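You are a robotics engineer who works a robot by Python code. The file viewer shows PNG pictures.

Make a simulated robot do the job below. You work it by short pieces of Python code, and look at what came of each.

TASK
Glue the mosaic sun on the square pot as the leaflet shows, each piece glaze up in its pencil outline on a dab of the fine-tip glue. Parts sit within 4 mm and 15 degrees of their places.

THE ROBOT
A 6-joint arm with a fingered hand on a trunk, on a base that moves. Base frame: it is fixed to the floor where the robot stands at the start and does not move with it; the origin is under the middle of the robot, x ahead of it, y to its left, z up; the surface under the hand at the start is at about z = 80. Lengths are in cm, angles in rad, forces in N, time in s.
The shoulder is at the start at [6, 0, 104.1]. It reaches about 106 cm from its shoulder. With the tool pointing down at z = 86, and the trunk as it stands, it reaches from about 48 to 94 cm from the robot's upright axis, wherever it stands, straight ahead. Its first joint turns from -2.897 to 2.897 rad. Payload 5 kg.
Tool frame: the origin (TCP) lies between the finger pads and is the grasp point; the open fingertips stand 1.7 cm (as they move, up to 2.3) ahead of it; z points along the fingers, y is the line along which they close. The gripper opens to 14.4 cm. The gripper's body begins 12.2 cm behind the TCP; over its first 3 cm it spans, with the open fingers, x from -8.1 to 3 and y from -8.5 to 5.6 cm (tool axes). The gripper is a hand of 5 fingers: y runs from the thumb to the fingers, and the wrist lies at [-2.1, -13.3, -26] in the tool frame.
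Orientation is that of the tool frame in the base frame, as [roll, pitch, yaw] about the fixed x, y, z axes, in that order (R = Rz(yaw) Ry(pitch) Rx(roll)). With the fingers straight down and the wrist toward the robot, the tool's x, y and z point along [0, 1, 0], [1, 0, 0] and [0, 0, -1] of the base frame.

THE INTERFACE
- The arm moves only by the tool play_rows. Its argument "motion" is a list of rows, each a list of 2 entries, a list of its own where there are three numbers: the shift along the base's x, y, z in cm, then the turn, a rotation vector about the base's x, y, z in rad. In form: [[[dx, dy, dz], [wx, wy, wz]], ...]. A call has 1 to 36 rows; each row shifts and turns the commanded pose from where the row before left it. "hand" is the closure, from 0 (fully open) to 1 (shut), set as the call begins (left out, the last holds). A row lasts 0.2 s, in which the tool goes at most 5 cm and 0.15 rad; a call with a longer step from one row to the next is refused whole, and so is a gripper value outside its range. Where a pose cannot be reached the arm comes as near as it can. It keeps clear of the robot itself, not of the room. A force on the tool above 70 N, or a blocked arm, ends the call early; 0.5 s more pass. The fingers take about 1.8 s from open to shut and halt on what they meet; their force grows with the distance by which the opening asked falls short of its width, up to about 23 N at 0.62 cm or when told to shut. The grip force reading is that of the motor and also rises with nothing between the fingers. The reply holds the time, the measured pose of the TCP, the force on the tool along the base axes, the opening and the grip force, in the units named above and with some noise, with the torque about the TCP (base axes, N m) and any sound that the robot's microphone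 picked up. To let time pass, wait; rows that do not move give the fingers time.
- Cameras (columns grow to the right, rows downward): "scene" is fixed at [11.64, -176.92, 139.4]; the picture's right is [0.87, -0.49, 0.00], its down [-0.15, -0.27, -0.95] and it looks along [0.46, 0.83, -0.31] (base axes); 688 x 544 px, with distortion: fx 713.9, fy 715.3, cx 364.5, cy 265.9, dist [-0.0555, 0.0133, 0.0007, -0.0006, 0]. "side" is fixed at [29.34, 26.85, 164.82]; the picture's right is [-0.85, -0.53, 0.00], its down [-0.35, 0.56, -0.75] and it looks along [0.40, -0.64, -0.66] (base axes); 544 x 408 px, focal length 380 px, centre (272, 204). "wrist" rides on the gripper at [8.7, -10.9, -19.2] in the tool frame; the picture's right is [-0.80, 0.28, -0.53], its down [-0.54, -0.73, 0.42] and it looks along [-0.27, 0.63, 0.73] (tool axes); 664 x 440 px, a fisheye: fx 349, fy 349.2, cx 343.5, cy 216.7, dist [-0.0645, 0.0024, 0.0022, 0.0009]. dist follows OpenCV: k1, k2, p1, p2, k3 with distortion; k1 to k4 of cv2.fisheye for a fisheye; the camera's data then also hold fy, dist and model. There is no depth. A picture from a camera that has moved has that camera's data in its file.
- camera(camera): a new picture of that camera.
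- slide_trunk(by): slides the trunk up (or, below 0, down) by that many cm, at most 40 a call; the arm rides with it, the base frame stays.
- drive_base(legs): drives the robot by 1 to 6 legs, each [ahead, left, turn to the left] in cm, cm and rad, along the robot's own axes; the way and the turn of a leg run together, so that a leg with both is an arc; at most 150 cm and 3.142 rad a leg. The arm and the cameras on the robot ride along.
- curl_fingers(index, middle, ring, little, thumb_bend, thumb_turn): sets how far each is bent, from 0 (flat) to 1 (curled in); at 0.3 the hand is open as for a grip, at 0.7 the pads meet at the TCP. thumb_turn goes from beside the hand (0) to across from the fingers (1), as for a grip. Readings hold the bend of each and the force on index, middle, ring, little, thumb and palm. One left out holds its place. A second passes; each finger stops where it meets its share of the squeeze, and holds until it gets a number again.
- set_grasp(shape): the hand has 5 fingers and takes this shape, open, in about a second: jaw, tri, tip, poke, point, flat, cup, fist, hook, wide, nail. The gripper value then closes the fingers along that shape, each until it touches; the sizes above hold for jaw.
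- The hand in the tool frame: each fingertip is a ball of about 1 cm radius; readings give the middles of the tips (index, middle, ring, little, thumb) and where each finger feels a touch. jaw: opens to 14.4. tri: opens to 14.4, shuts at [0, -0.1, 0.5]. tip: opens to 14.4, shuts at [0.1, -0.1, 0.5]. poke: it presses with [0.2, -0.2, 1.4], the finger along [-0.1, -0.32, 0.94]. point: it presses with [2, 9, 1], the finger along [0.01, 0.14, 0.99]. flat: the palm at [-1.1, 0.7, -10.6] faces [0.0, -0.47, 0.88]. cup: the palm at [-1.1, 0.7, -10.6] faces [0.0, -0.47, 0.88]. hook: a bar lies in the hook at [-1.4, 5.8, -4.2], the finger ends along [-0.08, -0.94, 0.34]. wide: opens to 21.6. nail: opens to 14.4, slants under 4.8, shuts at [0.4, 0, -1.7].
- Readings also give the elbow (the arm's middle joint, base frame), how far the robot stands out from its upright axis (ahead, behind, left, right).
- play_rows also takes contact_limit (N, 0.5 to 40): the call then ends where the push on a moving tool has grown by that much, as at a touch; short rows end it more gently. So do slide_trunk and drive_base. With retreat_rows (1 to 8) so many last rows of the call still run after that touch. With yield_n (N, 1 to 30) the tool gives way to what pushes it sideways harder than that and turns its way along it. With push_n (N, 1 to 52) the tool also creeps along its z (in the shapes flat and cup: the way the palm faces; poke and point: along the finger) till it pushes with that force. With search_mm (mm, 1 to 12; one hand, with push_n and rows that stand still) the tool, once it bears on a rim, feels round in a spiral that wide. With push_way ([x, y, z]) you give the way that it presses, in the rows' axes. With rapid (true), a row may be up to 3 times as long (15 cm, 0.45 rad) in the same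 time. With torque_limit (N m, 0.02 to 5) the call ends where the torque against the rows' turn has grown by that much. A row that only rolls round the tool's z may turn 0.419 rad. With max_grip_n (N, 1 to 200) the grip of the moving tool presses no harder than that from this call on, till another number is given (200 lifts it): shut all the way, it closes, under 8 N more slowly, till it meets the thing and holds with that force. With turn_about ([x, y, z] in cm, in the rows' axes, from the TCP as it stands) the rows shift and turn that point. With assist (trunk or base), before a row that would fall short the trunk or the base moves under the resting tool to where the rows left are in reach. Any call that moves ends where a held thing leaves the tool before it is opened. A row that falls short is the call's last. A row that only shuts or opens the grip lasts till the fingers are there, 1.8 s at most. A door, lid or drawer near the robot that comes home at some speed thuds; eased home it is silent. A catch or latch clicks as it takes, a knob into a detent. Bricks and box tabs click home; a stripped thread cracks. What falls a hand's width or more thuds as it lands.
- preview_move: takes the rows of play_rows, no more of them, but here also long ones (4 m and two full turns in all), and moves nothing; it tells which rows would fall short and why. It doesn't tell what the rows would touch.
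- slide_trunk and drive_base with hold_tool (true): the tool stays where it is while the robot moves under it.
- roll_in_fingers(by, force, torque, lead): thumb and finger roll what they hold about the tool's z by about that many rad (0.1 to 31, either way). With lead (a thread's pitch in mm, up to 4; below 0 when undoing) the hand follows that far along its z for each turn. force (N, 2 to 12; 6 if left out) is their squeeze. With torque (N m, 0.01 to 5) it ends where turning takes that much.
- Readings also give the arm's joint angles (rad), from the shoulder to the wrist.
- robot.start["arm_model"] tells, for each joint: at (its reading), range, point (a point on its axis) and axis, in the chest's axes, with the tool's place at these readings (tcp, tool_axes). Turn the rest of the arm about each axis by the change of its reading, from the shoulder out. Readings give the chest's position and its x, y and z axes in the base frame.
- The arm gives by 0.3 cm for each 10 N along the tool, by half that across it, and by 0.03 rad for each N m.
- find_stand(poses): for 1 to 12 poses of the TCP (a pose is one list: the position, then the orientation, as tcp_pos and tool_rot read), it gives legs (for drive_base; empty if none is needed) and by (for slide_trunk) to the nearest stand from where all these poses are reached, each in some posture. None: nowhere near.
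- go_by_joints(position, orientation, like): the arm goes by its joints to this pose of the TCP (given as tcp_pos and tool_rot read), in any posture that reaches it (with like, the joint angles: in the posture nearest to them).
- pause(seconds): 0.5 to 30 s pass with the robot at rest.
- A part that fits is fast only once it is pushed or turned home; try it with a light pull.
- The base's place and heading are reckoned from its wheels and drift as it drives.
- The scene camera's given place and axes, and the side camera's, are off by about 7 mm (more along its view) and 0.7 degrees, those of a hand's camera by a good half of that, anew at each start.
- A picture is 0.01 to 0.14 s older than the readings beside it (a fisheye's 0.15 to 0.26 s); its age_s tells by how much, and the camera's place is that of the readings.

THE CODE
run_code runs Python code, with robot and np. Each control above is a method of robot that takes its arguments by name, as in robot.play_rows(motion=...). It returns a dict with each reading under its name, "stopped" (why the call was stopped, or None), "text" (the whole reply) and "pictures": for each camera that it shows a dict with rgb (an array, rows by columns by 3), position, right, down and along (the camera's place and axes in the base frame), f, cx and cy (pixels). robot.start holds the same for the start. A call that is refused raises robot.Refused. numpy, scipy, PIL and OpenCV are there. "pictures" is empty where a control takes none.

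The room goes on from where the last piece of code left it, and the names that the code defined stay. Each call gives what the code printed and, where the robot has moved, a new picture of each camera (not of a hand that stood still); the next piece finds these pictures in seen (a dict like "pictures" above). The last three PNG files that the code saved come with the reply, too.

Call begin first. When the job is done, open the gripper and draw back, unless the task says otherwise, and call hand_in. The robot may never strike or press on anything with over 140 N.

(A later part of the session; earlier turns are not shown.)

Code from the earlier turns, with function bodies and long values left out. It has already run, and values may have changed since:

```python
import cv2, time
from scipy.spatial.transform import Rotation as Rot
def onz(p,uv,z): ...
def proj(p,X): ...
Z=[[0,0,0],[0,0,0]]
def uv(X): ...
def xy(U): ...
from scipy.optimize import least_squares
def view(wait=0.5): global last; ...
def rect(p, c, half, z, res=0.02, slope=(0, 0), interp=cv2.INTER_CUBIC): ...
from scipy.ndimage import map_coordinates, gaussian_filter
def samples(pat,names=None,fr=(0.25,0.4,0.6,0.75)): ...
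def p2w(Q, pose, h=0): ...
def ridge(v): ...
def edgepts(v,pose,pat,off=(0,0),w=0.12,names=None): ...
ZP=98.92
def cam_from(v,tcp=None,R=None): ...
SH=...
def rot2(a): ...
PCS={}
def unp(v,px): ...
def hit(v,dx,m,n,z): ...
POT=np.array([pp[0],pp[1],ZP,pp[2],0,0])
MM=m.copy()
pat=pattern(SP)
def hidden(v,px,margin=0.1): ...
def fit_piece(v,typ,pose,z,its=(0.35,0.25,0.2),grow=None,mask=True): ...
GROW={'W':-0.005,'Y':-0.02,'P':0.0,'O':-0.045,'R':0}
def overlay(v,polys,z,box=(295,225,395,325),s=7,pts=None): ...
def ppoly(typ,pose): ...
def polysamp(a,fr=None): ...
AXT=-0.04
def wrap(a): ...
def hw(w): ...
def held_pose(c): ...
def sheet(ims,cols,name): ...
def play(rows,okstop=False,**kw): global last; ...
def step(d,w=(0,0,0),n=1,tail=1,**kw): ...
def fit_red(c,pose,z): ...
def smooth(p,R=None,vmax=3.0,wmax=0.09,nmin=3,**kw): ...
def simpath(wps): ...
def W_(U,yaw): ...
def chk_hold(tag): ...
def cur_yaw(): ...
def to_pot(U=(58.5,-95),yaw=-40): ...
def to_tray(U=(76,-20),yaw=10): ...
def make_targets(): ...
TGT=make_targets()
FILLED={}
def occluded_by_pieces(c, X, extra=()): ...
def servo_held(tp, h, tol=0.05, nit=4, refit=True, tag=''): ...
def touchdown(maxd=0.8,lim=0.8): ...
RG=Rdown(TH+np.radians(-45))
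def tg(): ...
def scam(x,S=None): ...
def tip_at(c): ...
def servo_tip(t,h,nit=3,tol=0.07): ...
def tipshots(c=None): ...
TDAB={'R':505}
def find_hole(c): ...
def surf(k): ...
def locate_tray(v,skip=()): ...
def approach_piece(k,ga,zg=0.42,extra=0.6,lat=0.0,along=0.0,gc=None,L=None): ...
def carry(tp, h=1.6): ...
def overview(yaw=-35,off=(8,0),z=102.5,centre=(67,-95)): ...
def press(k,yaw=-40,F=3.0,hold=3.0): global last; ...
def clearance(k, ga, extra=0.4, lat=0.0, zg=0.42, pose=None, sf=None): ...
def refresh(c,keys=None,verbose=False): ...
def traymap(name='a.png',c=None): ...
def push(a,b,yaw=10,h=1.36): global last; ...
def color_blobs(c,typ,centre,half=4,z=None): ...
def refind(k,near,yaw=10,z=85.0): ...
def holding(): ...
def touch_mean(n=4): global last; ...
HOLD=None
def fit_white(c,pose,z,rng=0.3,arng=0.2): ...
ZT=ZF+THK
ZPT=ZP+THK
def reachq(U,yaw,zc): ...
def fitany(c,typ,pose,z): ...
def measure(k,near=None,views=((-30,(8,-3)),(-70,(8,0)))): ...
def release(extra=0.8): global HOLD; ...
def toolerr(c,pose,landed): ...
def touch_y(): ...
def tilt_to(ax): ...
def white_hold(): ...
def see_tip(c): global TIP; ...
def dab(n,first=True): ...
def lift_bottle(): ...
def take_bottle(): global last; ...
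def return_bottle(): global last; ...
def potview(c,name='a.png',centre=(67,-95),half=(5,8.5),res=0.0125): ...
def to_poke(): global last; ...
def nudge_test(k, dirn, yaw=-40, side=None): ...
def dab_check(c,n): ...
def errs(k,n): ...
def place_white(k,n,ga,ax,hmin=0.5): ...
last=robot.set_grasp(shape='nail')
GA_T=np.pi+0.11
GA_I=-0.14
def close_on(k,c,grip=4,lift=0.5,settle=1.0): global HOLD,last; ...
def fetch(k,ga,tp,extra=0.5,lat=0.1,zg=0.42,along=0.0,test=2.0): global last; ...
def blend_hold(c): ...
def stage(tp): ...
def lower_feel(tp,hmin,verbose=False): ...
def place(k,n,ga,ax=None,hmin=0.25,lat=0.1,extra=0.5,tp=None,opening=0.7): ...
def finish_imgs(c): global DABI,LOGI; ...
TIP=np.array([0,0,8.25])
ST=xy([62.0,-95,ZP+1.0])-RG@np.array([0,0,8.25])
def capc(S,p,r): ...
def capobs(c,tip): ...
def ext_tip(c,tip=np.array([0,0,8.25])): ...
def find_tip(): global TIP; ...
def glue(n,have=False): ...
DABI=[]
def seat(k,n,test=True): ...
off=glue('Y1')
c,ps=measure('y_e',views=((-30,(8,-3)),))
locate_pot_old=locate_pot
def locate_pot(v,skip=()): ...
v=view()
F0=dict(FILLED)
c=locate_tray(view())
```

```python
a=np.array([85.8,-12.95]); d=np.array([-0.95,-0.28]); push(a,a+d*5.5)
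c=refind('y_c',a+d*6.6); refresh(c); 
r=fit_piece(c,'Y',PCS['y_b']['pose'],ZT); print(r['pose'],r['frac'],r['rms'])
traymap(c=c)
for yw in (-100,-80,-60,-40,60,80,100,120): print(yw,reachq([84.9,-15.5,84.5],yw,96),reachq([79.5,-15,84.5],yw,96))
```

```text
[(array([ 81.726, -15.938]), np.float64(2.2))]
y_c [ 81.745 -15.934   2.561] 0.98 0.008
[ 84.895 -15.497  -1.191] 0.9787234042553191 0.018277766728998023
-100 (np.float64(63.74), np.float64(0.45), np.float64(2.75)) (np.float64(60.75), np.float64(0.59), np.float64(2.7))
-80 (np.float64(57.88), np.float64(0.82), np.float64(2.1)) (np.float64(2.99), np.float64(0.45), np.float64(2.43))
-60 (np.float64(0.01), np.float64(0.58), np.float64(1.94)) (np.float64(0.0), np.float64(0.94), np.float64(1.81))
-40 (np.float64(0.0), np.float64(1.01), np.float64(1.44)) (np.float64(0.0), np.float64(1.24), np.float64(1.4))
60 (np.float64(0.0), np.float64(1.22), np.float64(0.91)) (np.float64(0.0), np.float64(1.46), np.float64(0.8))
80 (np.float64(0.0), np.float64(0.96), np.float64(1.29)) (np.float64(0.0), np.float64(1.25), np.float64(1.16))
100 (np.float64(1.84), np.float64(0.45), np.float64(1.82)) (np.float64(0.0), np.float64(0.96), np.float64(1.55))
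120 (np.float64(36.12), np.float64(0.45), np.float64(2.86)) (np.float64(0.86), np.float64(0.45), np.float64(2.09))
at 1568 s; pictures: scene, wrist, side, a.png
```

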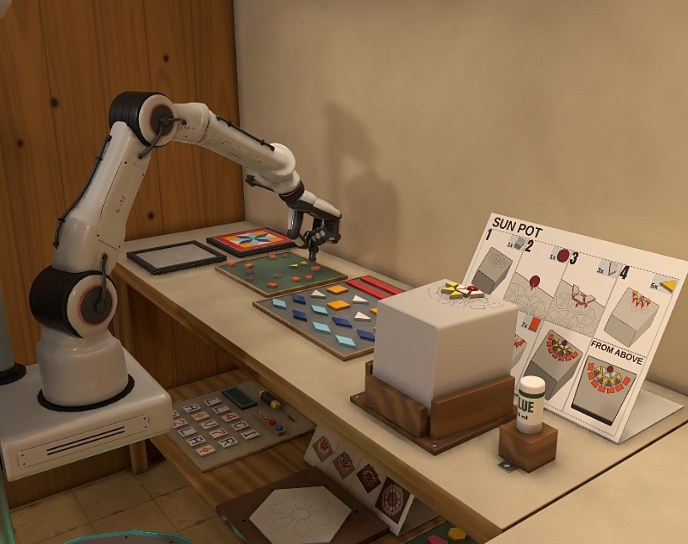

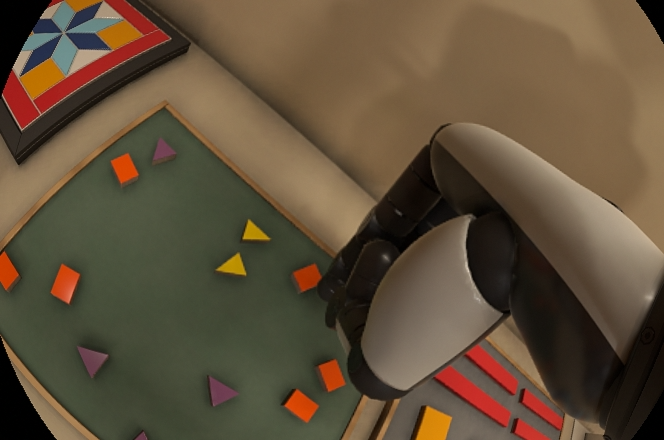

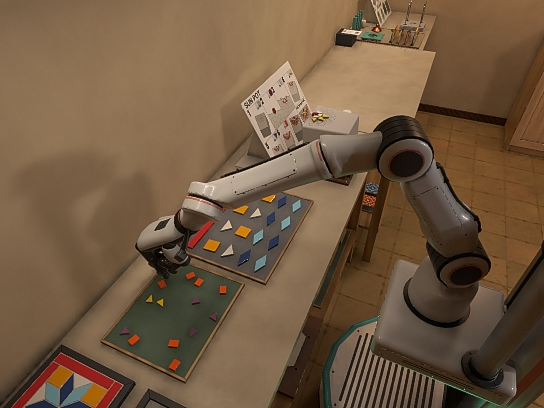

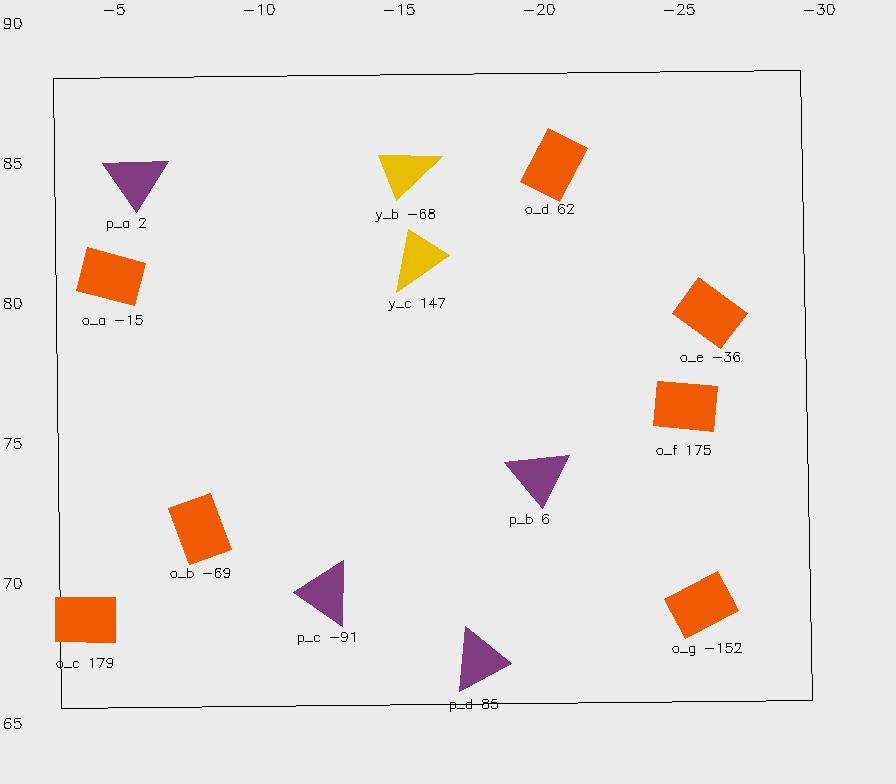

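```python
print(clearance('y_c',GA_T,0.5,0.1,0.42))
for n,yws in (('Y4',(35,43,50,-151,-158)),('Y5',(-115,)),('P3',(19,25)),('P4',(-133,60)),('O5',(27,)),('O6',(-128,52)),('O7',(-102,))):
    for yw in yws: print(n,yw,[tuple(float(x) for x in reachq([*TGT[n][:2],101],yw,zc)) for zc in (104,108,112)])
print([j['range'] for j in robot.start['arm_model']['joints']] if 'joints' in robot.start['arm_model'] else robot.start['arm_model'].keys())
```

```text
(np.float64(0.57), 'y_b')
Y4 35 [(0.0, 0.8, 1.86), (0.0, 0.9, 1.76), (0.0, 0.96, 1.67)]
Y4 43 [(0.01, 0.6, 2.07), (0.0, 0.73, 1.95), (0.0, 0.81, 1.85)]
Y4 50 [(6.0, 0.45, 2.35), (0.02, 0.53, 2.16), (0.01, 0.65, 2.03)]
Y4 -151 [(0.01, 0.48, 2.53), (0.0, 0.64, 2.33), (0.01, 0.74, 2.19)]
Y4 -158 [(60.23, 0.93, 2.4), (3.46, 0.45, 2.66), (0.0, 0.54, 2.43)]
Y5 -115 [(0.0, 1.07, 1.63), (0.0, 1.14, 1.54), (0.0, 1.19, 1.46)]
P3 19 [(0.0, 1.16, 1.49), (0.0, 1.23, 1.41), (0.0, 1.28, 1.33)]
P3 25 [(0.0, 1.08, 1.61), (0.0, 1.15, 1.52), (0.0, 1.2, 1.45)]
P4 -133 [(0.0, 0.84, 1.99), (0.0, 0.93, 1.88), (0.0, 1.0, 1.79)]
P4 60 [(52.83, 0.45, 2.86), (24.38, 0.45, 2.86), (20.03, 0.45, 2.68)]
O5 27 [(0.0, 1.02, 1.68), (0.0, 1.09, 1.6), (0.0, 1.15, 1.52)]
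O6 -128 [(0.0, 0.96, 1.83), (0.0, 1.04, 1.74), (0.0, 1.1, 1.66)]
O6 52 [(23.55, 0.45, 2.86), (15.14, 0.45, 2.5), (8.49, 0.45, 2.3)]
O7 -102 [(0.0, 1.16, 1.37), (0.0, 1.23, 1.28), (0.0, 1.28, 1.21)]
dict_keys(['at', 'range', 'point', 'axis', 'slides', 'tcp', 'tool_axes'])
at 1568 s; pictures: none, as the robot has not moved
```

```python
LOGI=[];DABI=[]
c=fetch('y_c',GA_T,(59,-99.3,np.radians(172))); finish_imgs(c)
```

```text
y_c yaw -27 reach (np.float64(0.0), np.float64(1.33), np.float64(1.15)) clear (np.float64(0.57), 'y_b')
approach y_c it 2 err [-0.014  0.073  0.02 ] frac 0.91 n 2 pose [ 81.744 -15.922   2.553]
before [ 0.273  0.172 -0.859 -1.456]
touch [ 0.505  0.875 -0.605  0.495 -1.3   -0.685] w 1.15
held [ 0.294  0.099 -0.682 -1.511] frac 0.45 rms 0.008 edges 3
touch [ 0.394  0.892 -0.618  0.496 -1.278 -0.71 ] y 0.161 was 0.154
hold [ 0.336  0.137 -0.705] -1.452 2
hover servo it 1 err [ 0.037  0.021 -0.03 ] 0.1 n (143, 3) hold [ 0.336  0.137 -0.705] -1.452
set down: hang 0.057 Fz 0.05
staged y_c [ 58.945 -99.253   2.997] tool err [-0.003 -0.01  -0.15 ]
at 1610 s; pictures: scene, wrist, side, a.png, b.png
```

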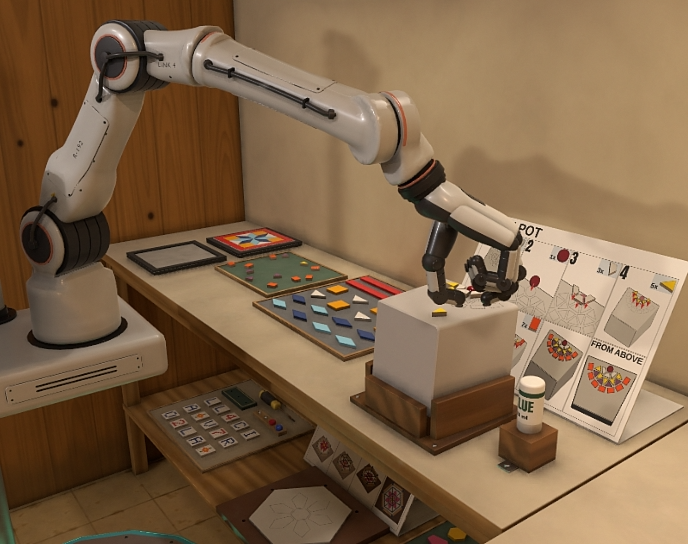

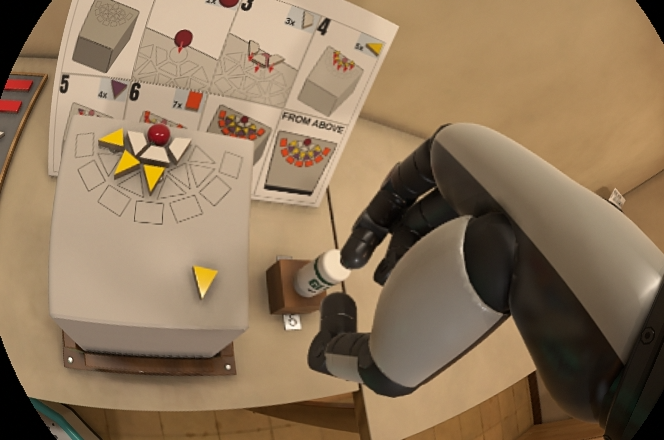

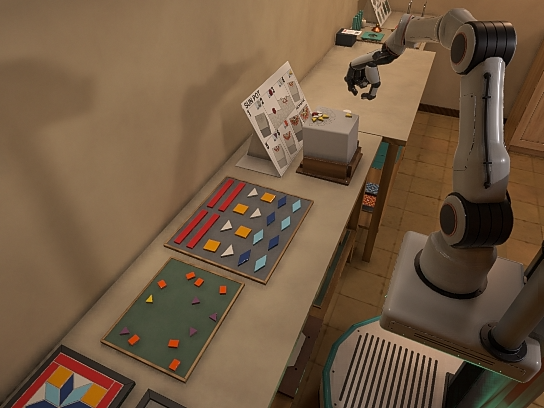

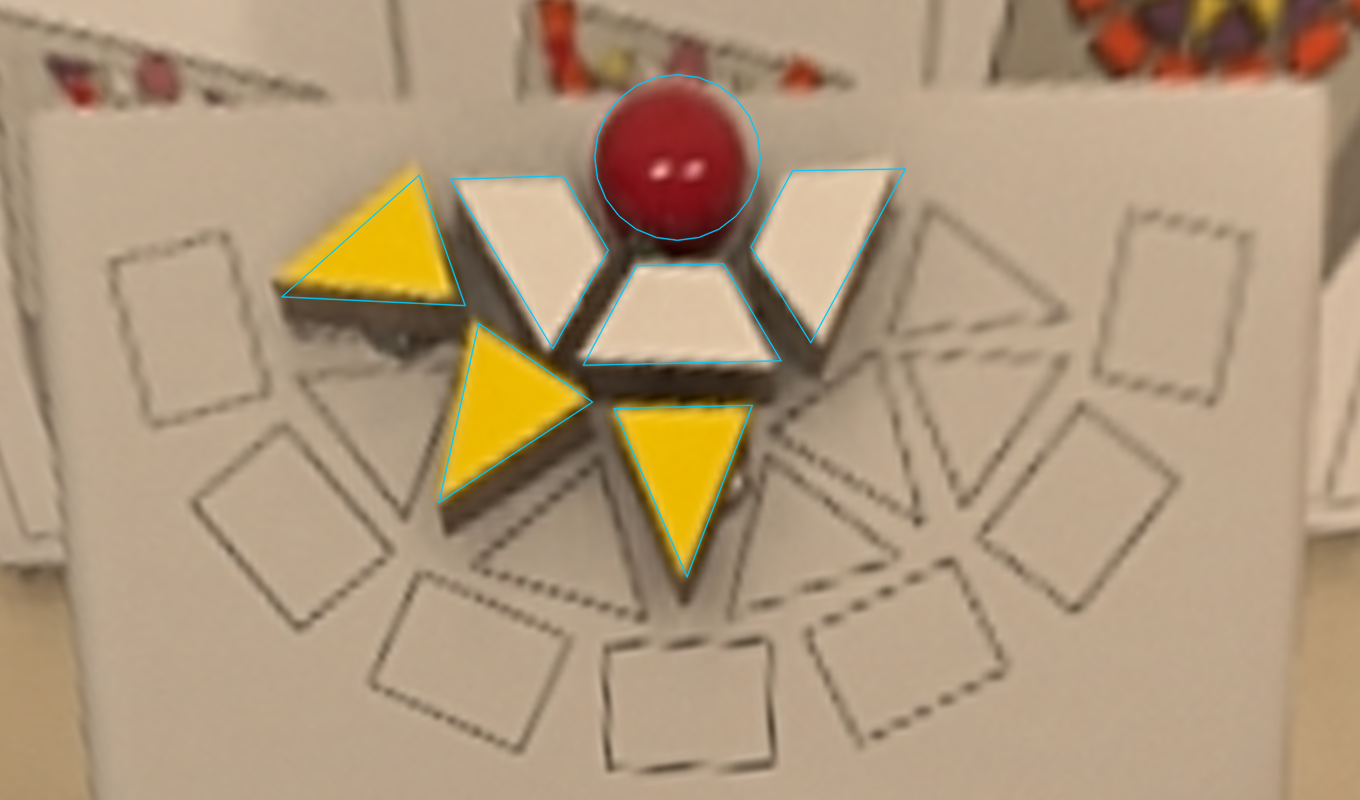

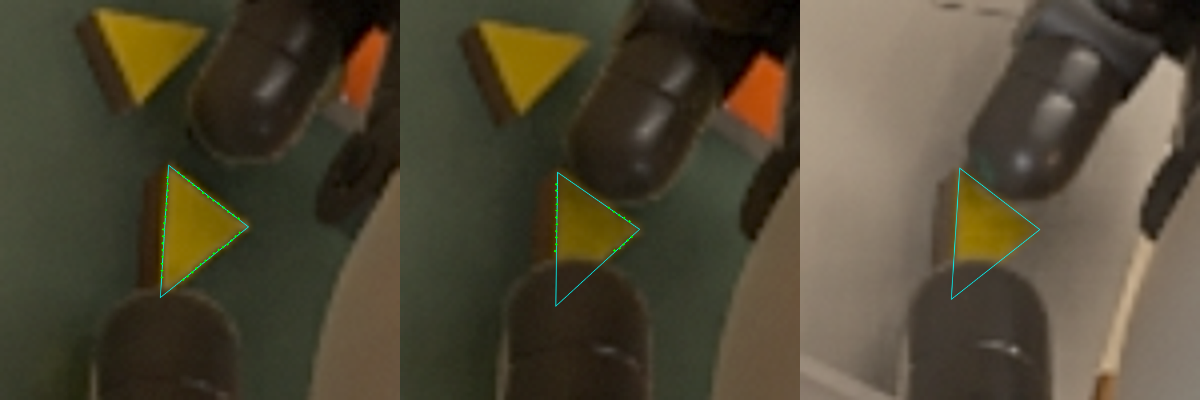

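```python
off=glue('Y4')
if off is not None:
    c=place('y_c','Y4',GA_T); finish_imgs(c)
else: sheet(DABI,2,'b.png')
```

```text
ext tip [0.288 0.313 8.25 ] -0.15 (101, 17)
tip [0.129 0.342 8.25 ] 0.51
dab Y4 err [ 0.036 -0.03   0.061] tip height at stop -0.38 stopped True t 1635.1
dab seen Y4 off [-0.26   0.024] area 0.42 contrast 1.18
bottle seat dz -0.2 hole err [0.02  0.014]
approach y_c it 1 err [-0.027 -0.014  0.028] frac 0.89 n (134, 3) pose [ 58.994 -99.268   3.004]
before [ 0.197  0.185 -0.863 -1.461]
touch [ 0.583  1.022 -0.73   0.388 -1.215 -0.807] w 1.44
held [ 0.25   0.251 -0.678 -1.448] frac 0.51 rms 0.018 edges 3
touch [ 0.606  0.98  -0.696  0.378 -1.198 -0.824] y 0.245 was 0.245
hold [ 0.261  0.225 -0.714] -1.467 2
hover servo it 1 err [-0.032  0.045  0.014] 0.1 n (118, 3) hold [ 0.261  0.225 -0.714] -1.467
lower [(0.74, 0.13, 0.06), (0.51, -0.12, 0.06), (0.3, 0.04, 0.05)] n (119, 3)
released 41
Y4 ERR mm,deg [-0.7 -0.7 -0.9] tool [ 0.027 -0.138 -0.879]
at 1680 s; pictures: scene, wrist, side, a.png, b.png
```

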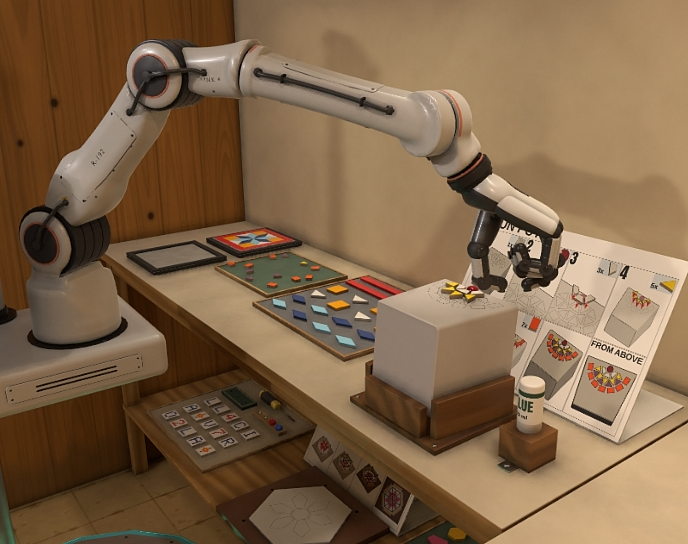

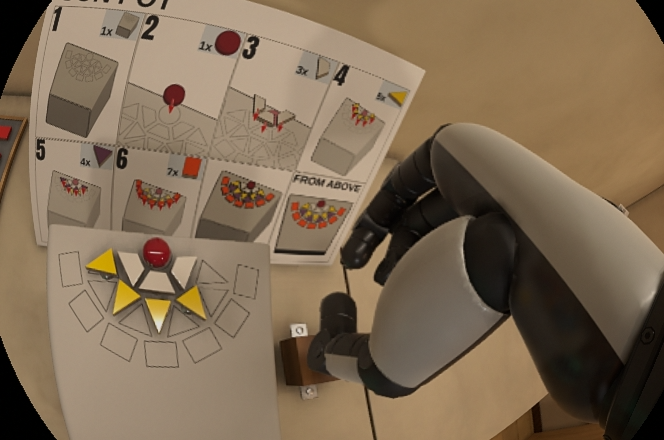

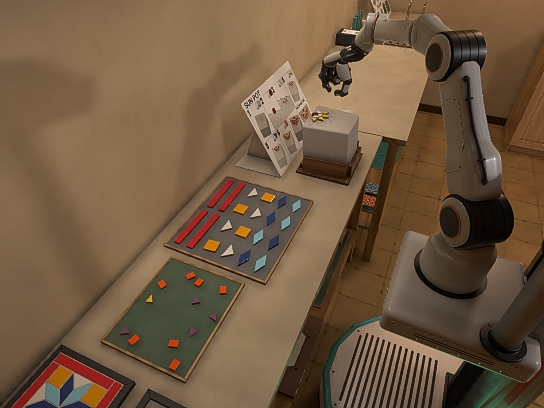

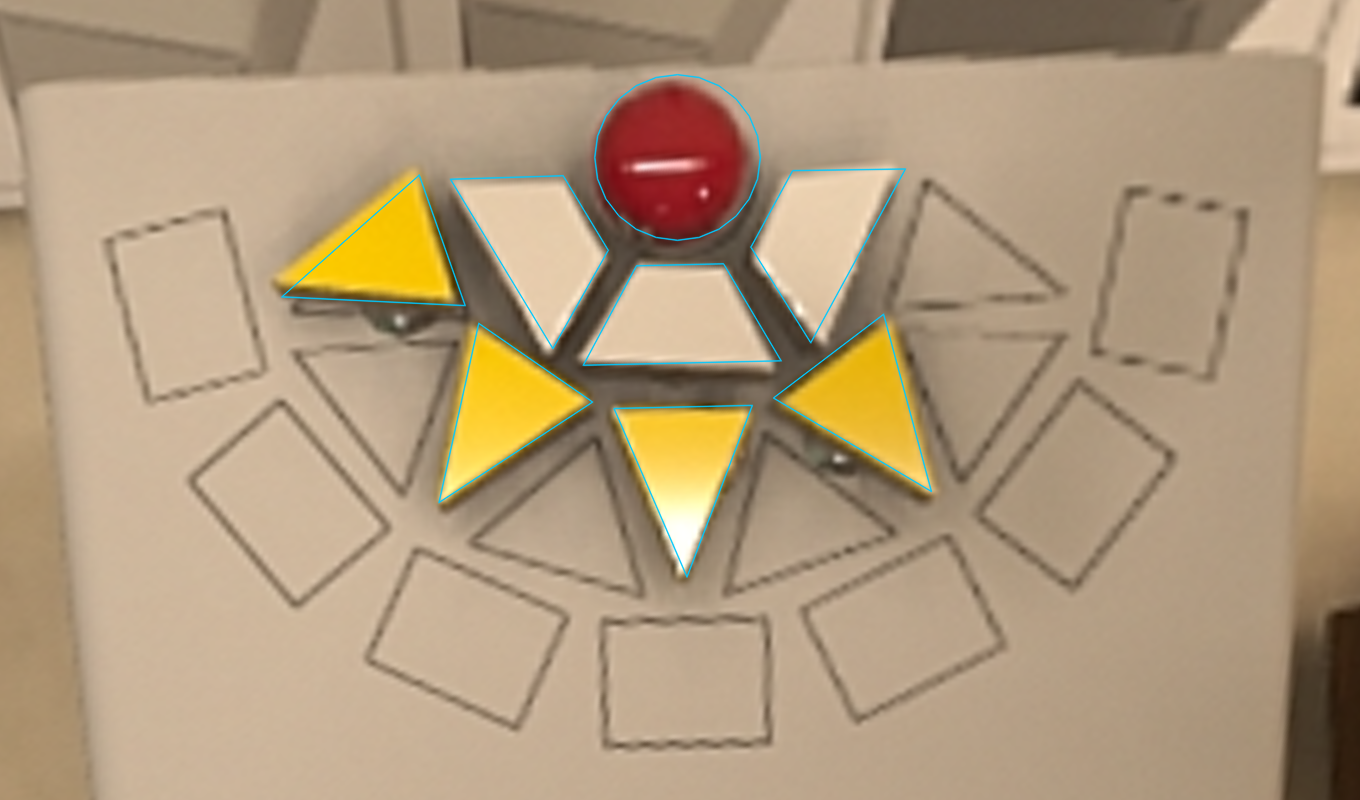

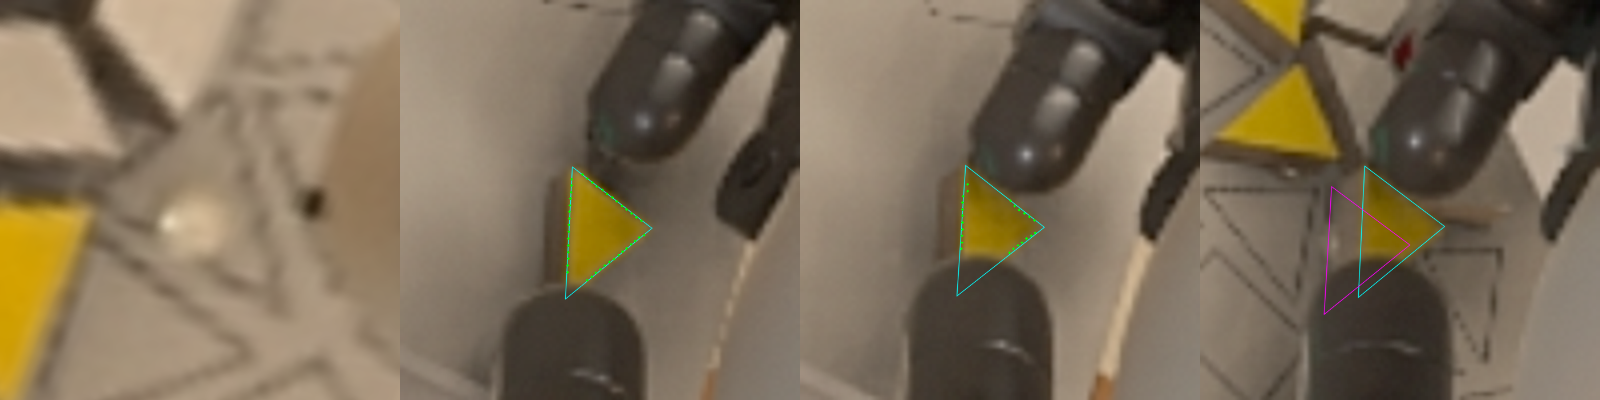

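```python
seat('y_c','Y4')
c,ps=measure('y_c',views=((-30,(8,-3)),)); print(errs('y_c','Y4'))
DBIAS=np.array([0.16,-0.02])
def dab(n,first=False):
    t=TGT[n]+np.r_[DBIAS,0]
    smooth(xy(np.r_[t[:2],ZP+2.4])-RG@TIP,RG,vmax=4.5)
    for i in range(5):
        c=locate_pot(view()); e=np.r_[t[:2],ZP+(1.1 if i==0 else 0.6)]-tip_at(c)
        if i>1 and np.linalg.norm(e[:2])<0.07: break
        if i==4: break
        step(xy(e),n=int(np.ceil(np.linalg.norm(e)/0.8)))
    ims=tipshots(c); h0=tip_at(c)[2]-ZP; z0=last['tcp_pos'][2]
    step((0,0,-(h0-0.3)),tail=0)
    play([[[0,0,-0.06],[0,0,0]]]*11,contact_limit=1.0,okstop=True); st=last['stopped']; F=last['force']; dz=last['tcp_pos'][2]-z0
    play([Z]*2); TDAB[n]=last['clock']
    step((0,0,2.4),n=3,tail=0); print('dab',n,'err',e,'tip height at stop',round(h0+dz,2),'stopped',st is not None,'t',TDAB[n])
    c=locate_pot(view()); DABI.append(rect(c,TGT[n][:2],2.0,ZP,0.01)); DABI.append(ims[1]); return c
def find_tip():
    global TIP
    smooth(ST+[0,0,1.6],RG,vmax=4.8); smooth(ST,RG,nmin=2)
    c=locate_pot(view()); te,dz,ar=ext_tip(c); te=te+[0.02,-0.015,1.2*dz]; print('ext tip',te,ar)
    if np.linalg.norm(te[:2])>0.9 or abs(dz)>0.35: raise RuntimeError('odd tip')
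    TIP=te.copy(); 
    if see_tip(c):
        d=te[2]-8.25; tw=TIP+np.array([-0.32*d,0.4*d,d]); TIP=(tw+te)/2 if np.linalg.norm(tw-te)<0.3 else te
    else: TIP=te
    step((0,0,1.4),n=2,tail=0)
to_tray((80,-15),10)
a=np.array([87.0,-15.75]); push(a,a+np.array([-8.0,0.0]))
c=refind('y_b',a+np.array([-9.2,0])); refresh(c); traymap(c=c)
```

```text
press y_c height 0.93 force 3.8 at [0.169 0.071 0.823] t 1689.5
nudge y_c steps 6 force 1.2 at [-1.169 -0.943  0.822]
[-0.7 -0.7 -1. ]
[(array([ 79.621, -13.994]), np.float64(2.33))]
y_b [ 79.665 -13.983  -2.364] 0.98 0.021
at 1723 s; pictures: scene, wrist, side, a.png
```

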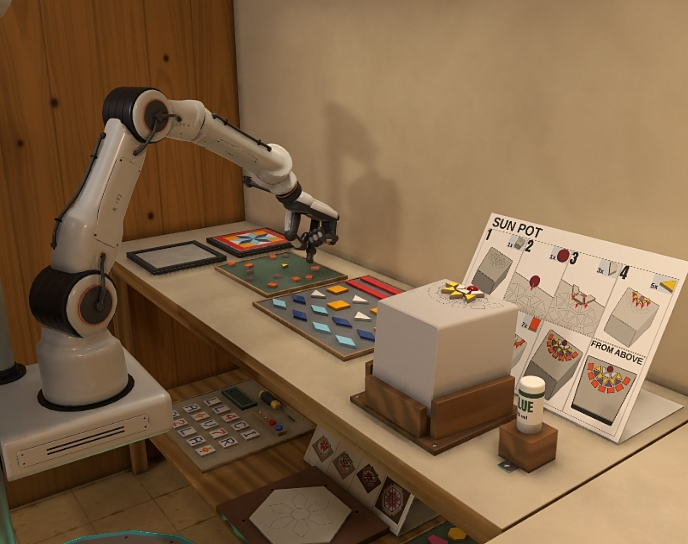

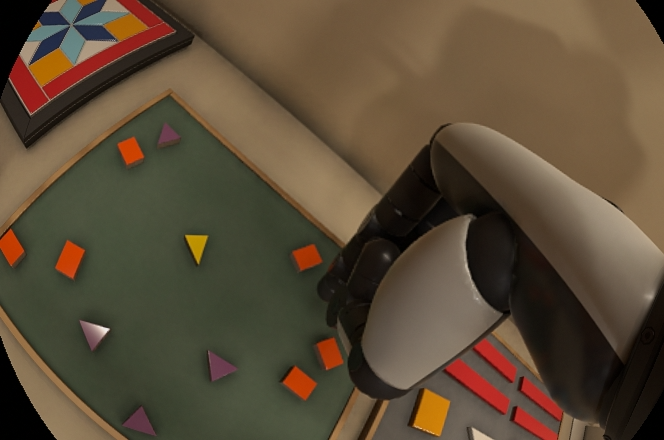

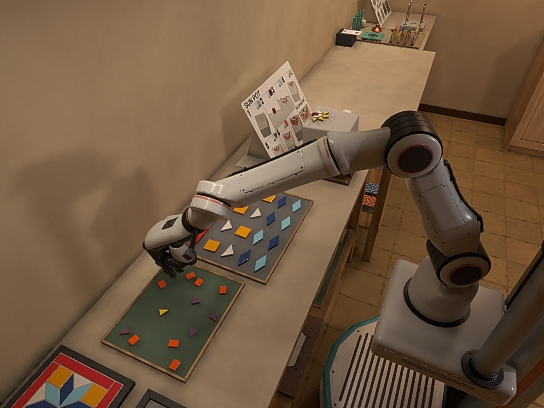

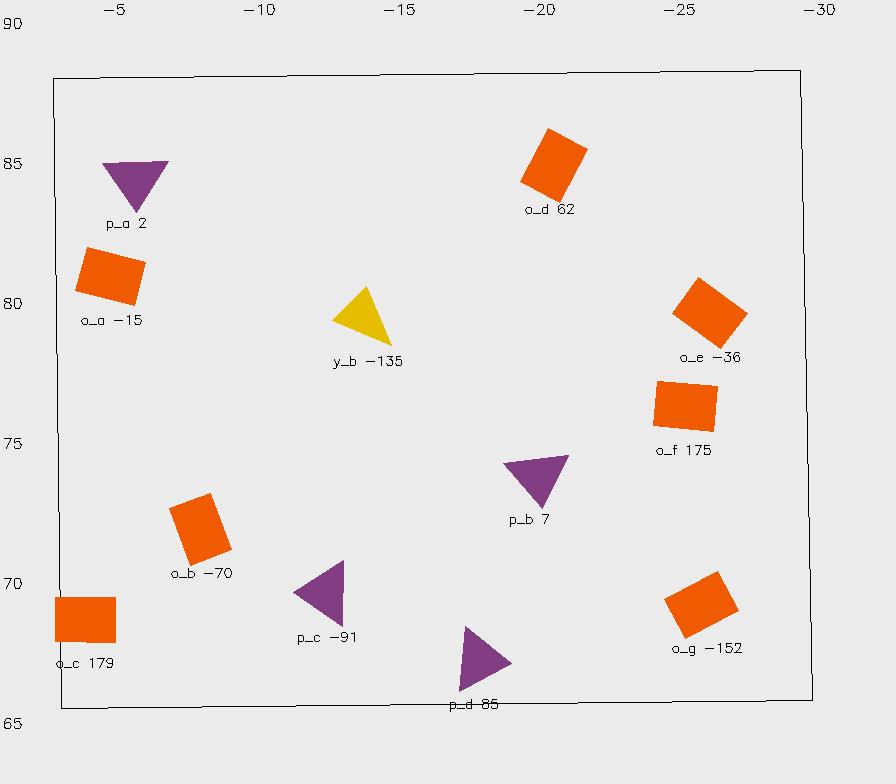

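```python
for U in ((59,-91),(59,-95),(59,-99)):
    print(U,[(yw,tuple(float(x) for x in reachq([*U,101],yw,108))) for yw in (45,55,65,-135,-145,-155)])
LOGI=[];DABI=[]
c=fetch('y_b',GA_T,(59,-93,np.radians(-134))); finish_imgs(c)
```

```text
(59, -91) [(45, (0.0, 1.31, 1.77)), (55, (0.0, 1.2, 1.94)), (65, (0.0, 1.08, 2.12)), (-135, (0.0, 1.49, 1.72)), (-145, (0.0, 1.39, 1.88)), (-155, (0.0, 1.27, 2.05))]
(59, -95) [(45, (0.0, 1.14, 1.86)), (55, (0.0, 1.0, 2.06)), (65, (0.0, 0.86, 2.27)), (-135, (0.0, 1.4, 1.7)), (-145, (0.0, 1.29, 1.88)), (-155, (0.0, 1.16, 2.07))]
(59, -99) [(45, (0.0, 0.91, 1.99)), (55, (0.0, 0.73, 2.22)), (65, (2.13, 0.48, 2.56)), (-135, (0.0, 1.29, 1.7)), (-145, (0.0, 1.16, 1.89)), (-155, (0.0, 1.02, 2.1))]
y_b yaw 51 reach (np.float64(0.0), np.float64(1.5), np.float64(0.66)) clear (9, None)
approach y_b it 2 err [-0.007  0.098 -0.003] frac 0.96 n 5 pose [ 79.656 -13.976  -2.374]
before [ 0.265  0.289 -0.83  -1.448]
touch [ 0.177  0.907 -0.795  0.515 -1.302 -0.775] w 1.36
held [ 0.293  0.207 -0.683 -1.422] frac 0.51 rms 0.014 edges 3
touch [ 0.422  0.902 -0.682  0.47  -1.296 -0.714] y 0.157 was 0.182
hold [ 0.322  0.15  -0.736] -1.415 2
hover servo it 1 err [ 0.137  0.054 -0.054] -0.2 n (2, 0) hold [ 0.322  0.15  -0.736] -1.415
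set down: hang 0.042 Fz 0.78
staged y_b [ 58.877 -93.038  -2.304] tool err [-0.046 -0.004  1.761]
at 1770 s; pictures: scene, wrist, side, a.png, b.png
```

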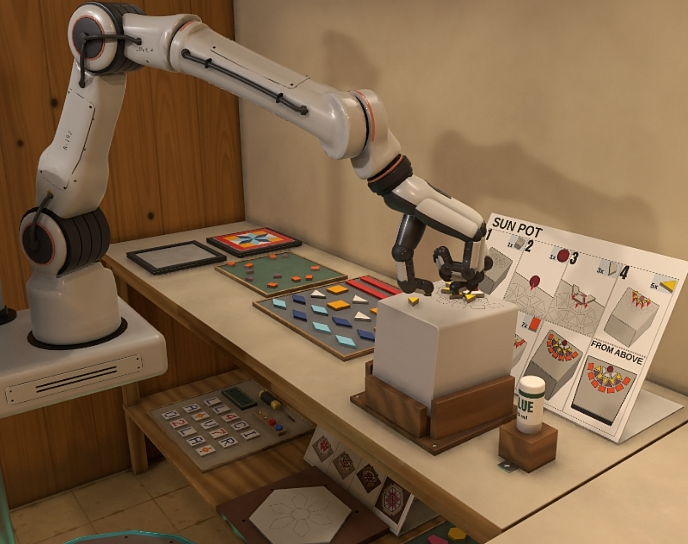

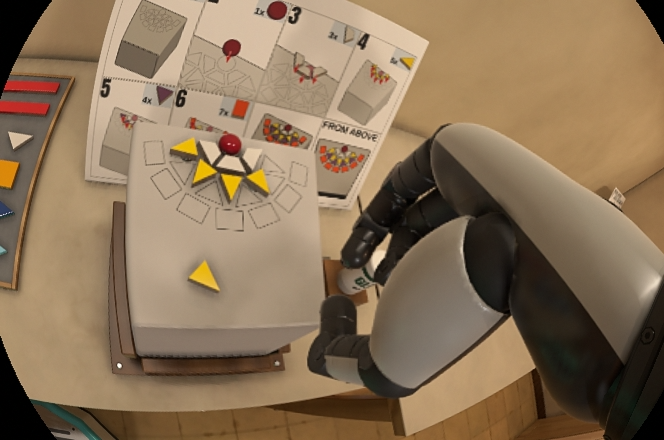

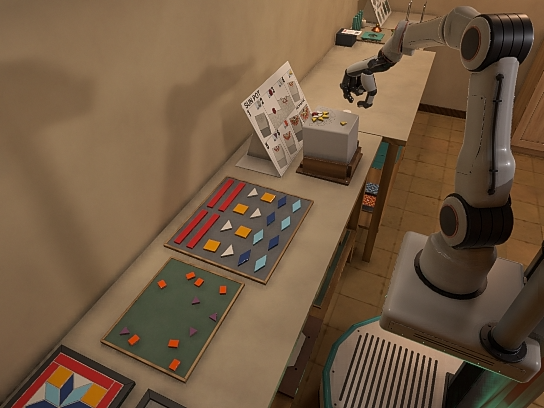

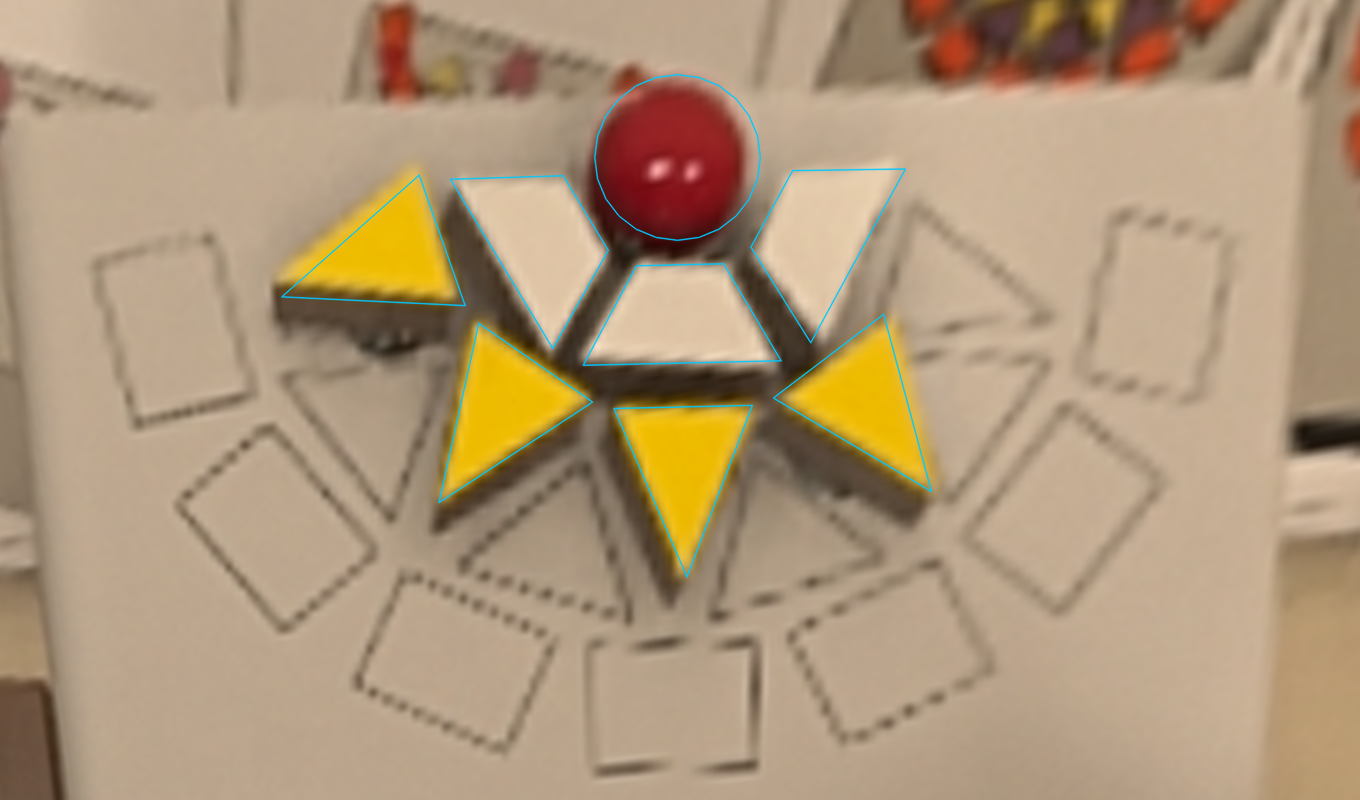

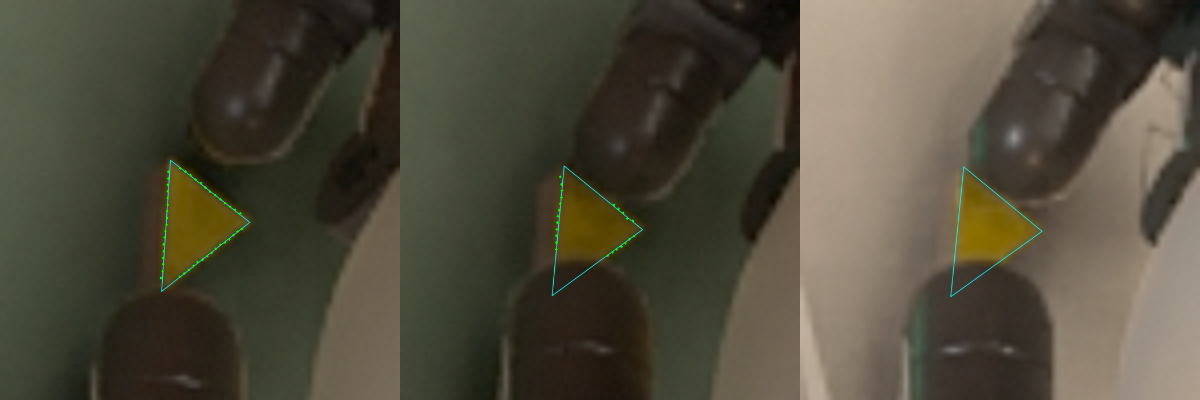

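```python
def dry(k,n,ga,ax=None,hmin=0.3,lat=0.1,extra=0.5,tp=None):
    pc=PCS[k]; tp=(TGT[n] if tp is None else tp).copy()
    yaw=np.degrees(wrap(pc['pose'][2]+ga)); yaw=yaw-360 if yaw>100 else yaw
    smooth(*W_((61,-98,103),float(np.clip(yaw,-100,0))),hand=hw(2.5),vmax=4.8,wmax=0.14)
    c=approach_piece(k,ga,extra=extra,lat=lat)
    if not close_on(k,c,lift=0.5,settle=0.6): raise RuntimeError('pick failed')
    carry(tp,1.1)
    if ax is not None: tilt_to(ax)
    blend_hold(cam_from(view()))
    c=servo_held(tp,0.75,refit=False,nit=1,tag='hover'); c=lower_feel(tp,hmin); pose,z=held_pose(c)
    LOGI.append(overlay(c,[ppoly(pc['t'],pose),(ppoly(pc['t'],tp),ZP,(255,0,255))],z)); tg(); return c
def unstage(tp):
    k=HOLD['k']; tp=np.array(tp,float)
    step((0,0,1.0),n=5,tail=0); tilt_to(AXT); carry(tp,0.9)
    c=servo_held(tp,0.3,nit=1,refit=False,tag='hover')
    play([[[0,0,-0.05],[0,0,0]]]*12,contact_limit=1.0,okstop=True)
    c=locate_pot(view()); pose,z=held_pose(c); print('set down: hang',round(z-ZPT,3),'Fz',last['mean force'][2]); c0=c
    release(0.9); c,ps=measure(k,pose,views=((-30,(8,-3)),)); print('staged',k,PCS[k]['pose'],'tool err',toolerr(c0,pose,PCS[k]['pose'])); return c
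c=dry('y_b','Y5',GA_I,ax=0.04); sheet([cv2.resize(a,(500,500)) for a in LOGI],3,'b.png'); LOGI=[]
```

```text
approach y_b it 1 err [ 0.053 -0.025  0.016] frac 0.64 n (158, 4) pose [ 58.804 -93.072  -2.313]
before [ 0.252 -0.508 -0.879  1.42 ]
touch [ 0.422  0.882 -0.685  0.37  -1.21  -0.685] w 1.24
held [ 0.282 -0.43  -0.677  1.462] frac 0.38 rms 0.011 edges 2
touch [ 0.486  0.918 -0.722  0.486 -1.334 -0.668] y -0.562 was -0.472
hold [ 0.324 -0.537 -0.789] 1.398 2
hover servo it 1 err [ 0.108 -0.039  0.068] 0.1 n (33, 2) hold [ 0.324 -0.537 -0.789] 1.398
lower [(0.68, 0.04, 0.12), (0.48, -0.33, 0.08), (0.27, -0.27, 0.09), (0.24, 0.06, 0.04)] n (31, 2)
[ 79.89 -90.08  98.97] F [-0.19, 0.19, 0.06] ff [3.6, 0.1, 0.1, 0.0, 3.4, 0.0] w 1.29 g 2.9 touch [[0.48, 0.88, -0.62], None, [0.47, -1.26, -0.7]]
at 1796 s; pictures: scene, wrist, side, b.png
```

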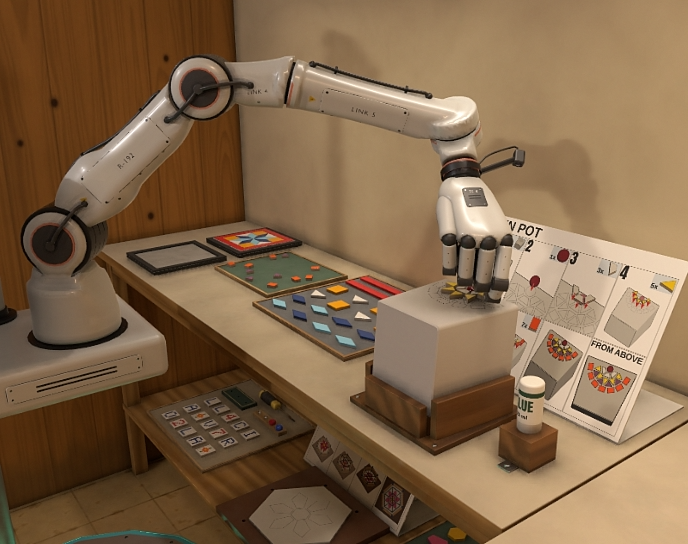

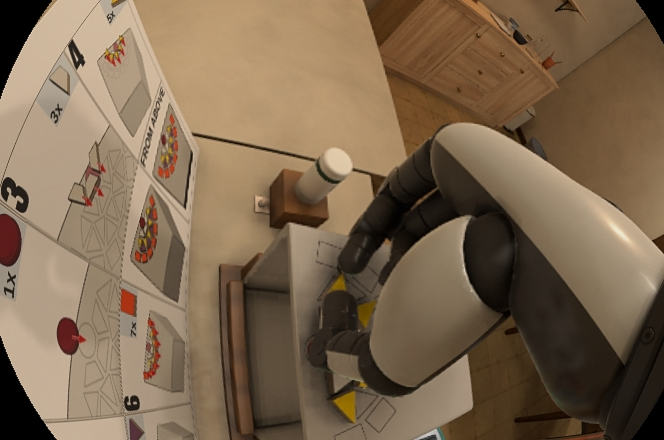

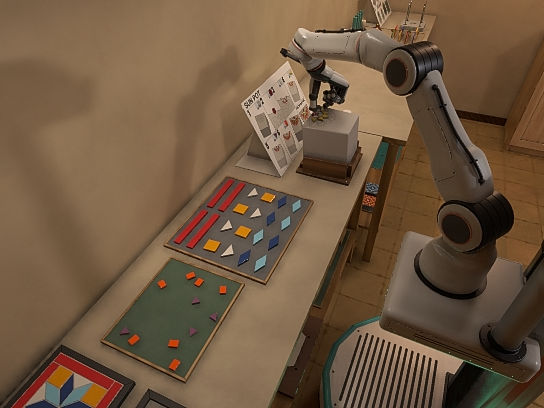

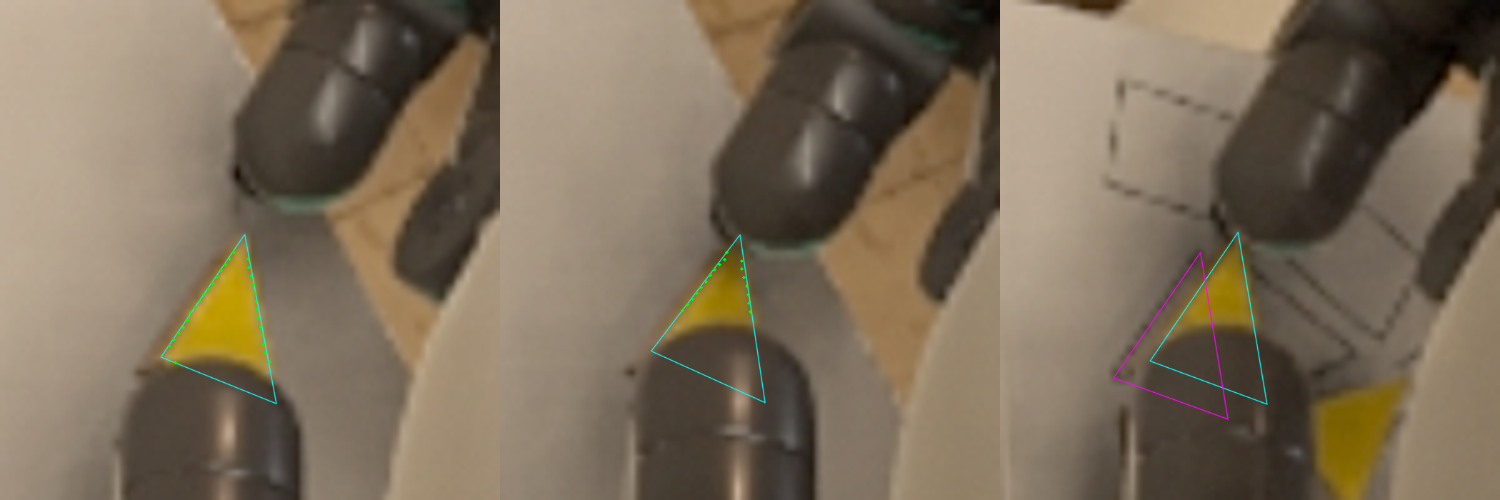

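```python
c=unstage((59.5,-97,np.radians(-85)))
off=glue('Y5')
if off is not None:
    c=place('y_b','Y5',GA_I,ax=0.04); finish_imgs(c)
else: sheet(DABI,2,'b.png')
```

```text
hover servo it 1 err [0.038 0.043 0.048] -0.3 n (154, 4) hold [ 0.324 -0.537 -0.789] 1.398
set down: hang 0.122 Fz -0.15
staged y_b [ 59.496 -97.098  -1.518] tool err [ 0.046  0.02  -2.224]
ext tip [0.144 0.347 8.258] (106, 17)
tip [0.101 0.264 8.25 ] 0.72
dab Y5 err [-0.037 -0.059  0.044] tip height at stop -0.04 stopped True t 1837.7
dab seen Y5 off [ 0.05  -0.062] area 0.57 contrast 1.31
bottle seat dz 0.0 hole err [ 0.07 -0.  ]
approach y_b it 2 err [ 0.003  0.018 -0.043] frac 0.62 n (154, 4) pose [ 59.468 -97.142  -1.538]
before [ 0.207 -0.509 -0.825  1.44 ]
touch [ 0.535  0.86  -0.675  0.492 -1.323 -0.672] w 1.3
held [ 0.344 -0.453 -0.677  1.465] frac 0.4 rms 0.011 edges 2
touch [ 0.478  0.916 -0.732  0.196 -1.214 -0.728] y -0.503 was -0.475
hold [ 0.388 -0.509 -0.737] 1.446 2
hover servo it 1 err [ 0.    -0.019 -0.122] -0.4 n (34, 1) hold [ 0.388 -0.509 -0.737] 1.446
lower [(0.86, 0.14, 0.02), (0.64, -0.13, 0.02), (0.5, -0.11, 0.04), (0.28, -0.17, 0.03)] n (31, 2)
released 42
Y5 ERR mm,deg [0.6 0.4 1.2] tool [ 0.016 -0.045  0.896]
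at 1885 s; pictures: scene, wrist, side, a.png, b.png
```

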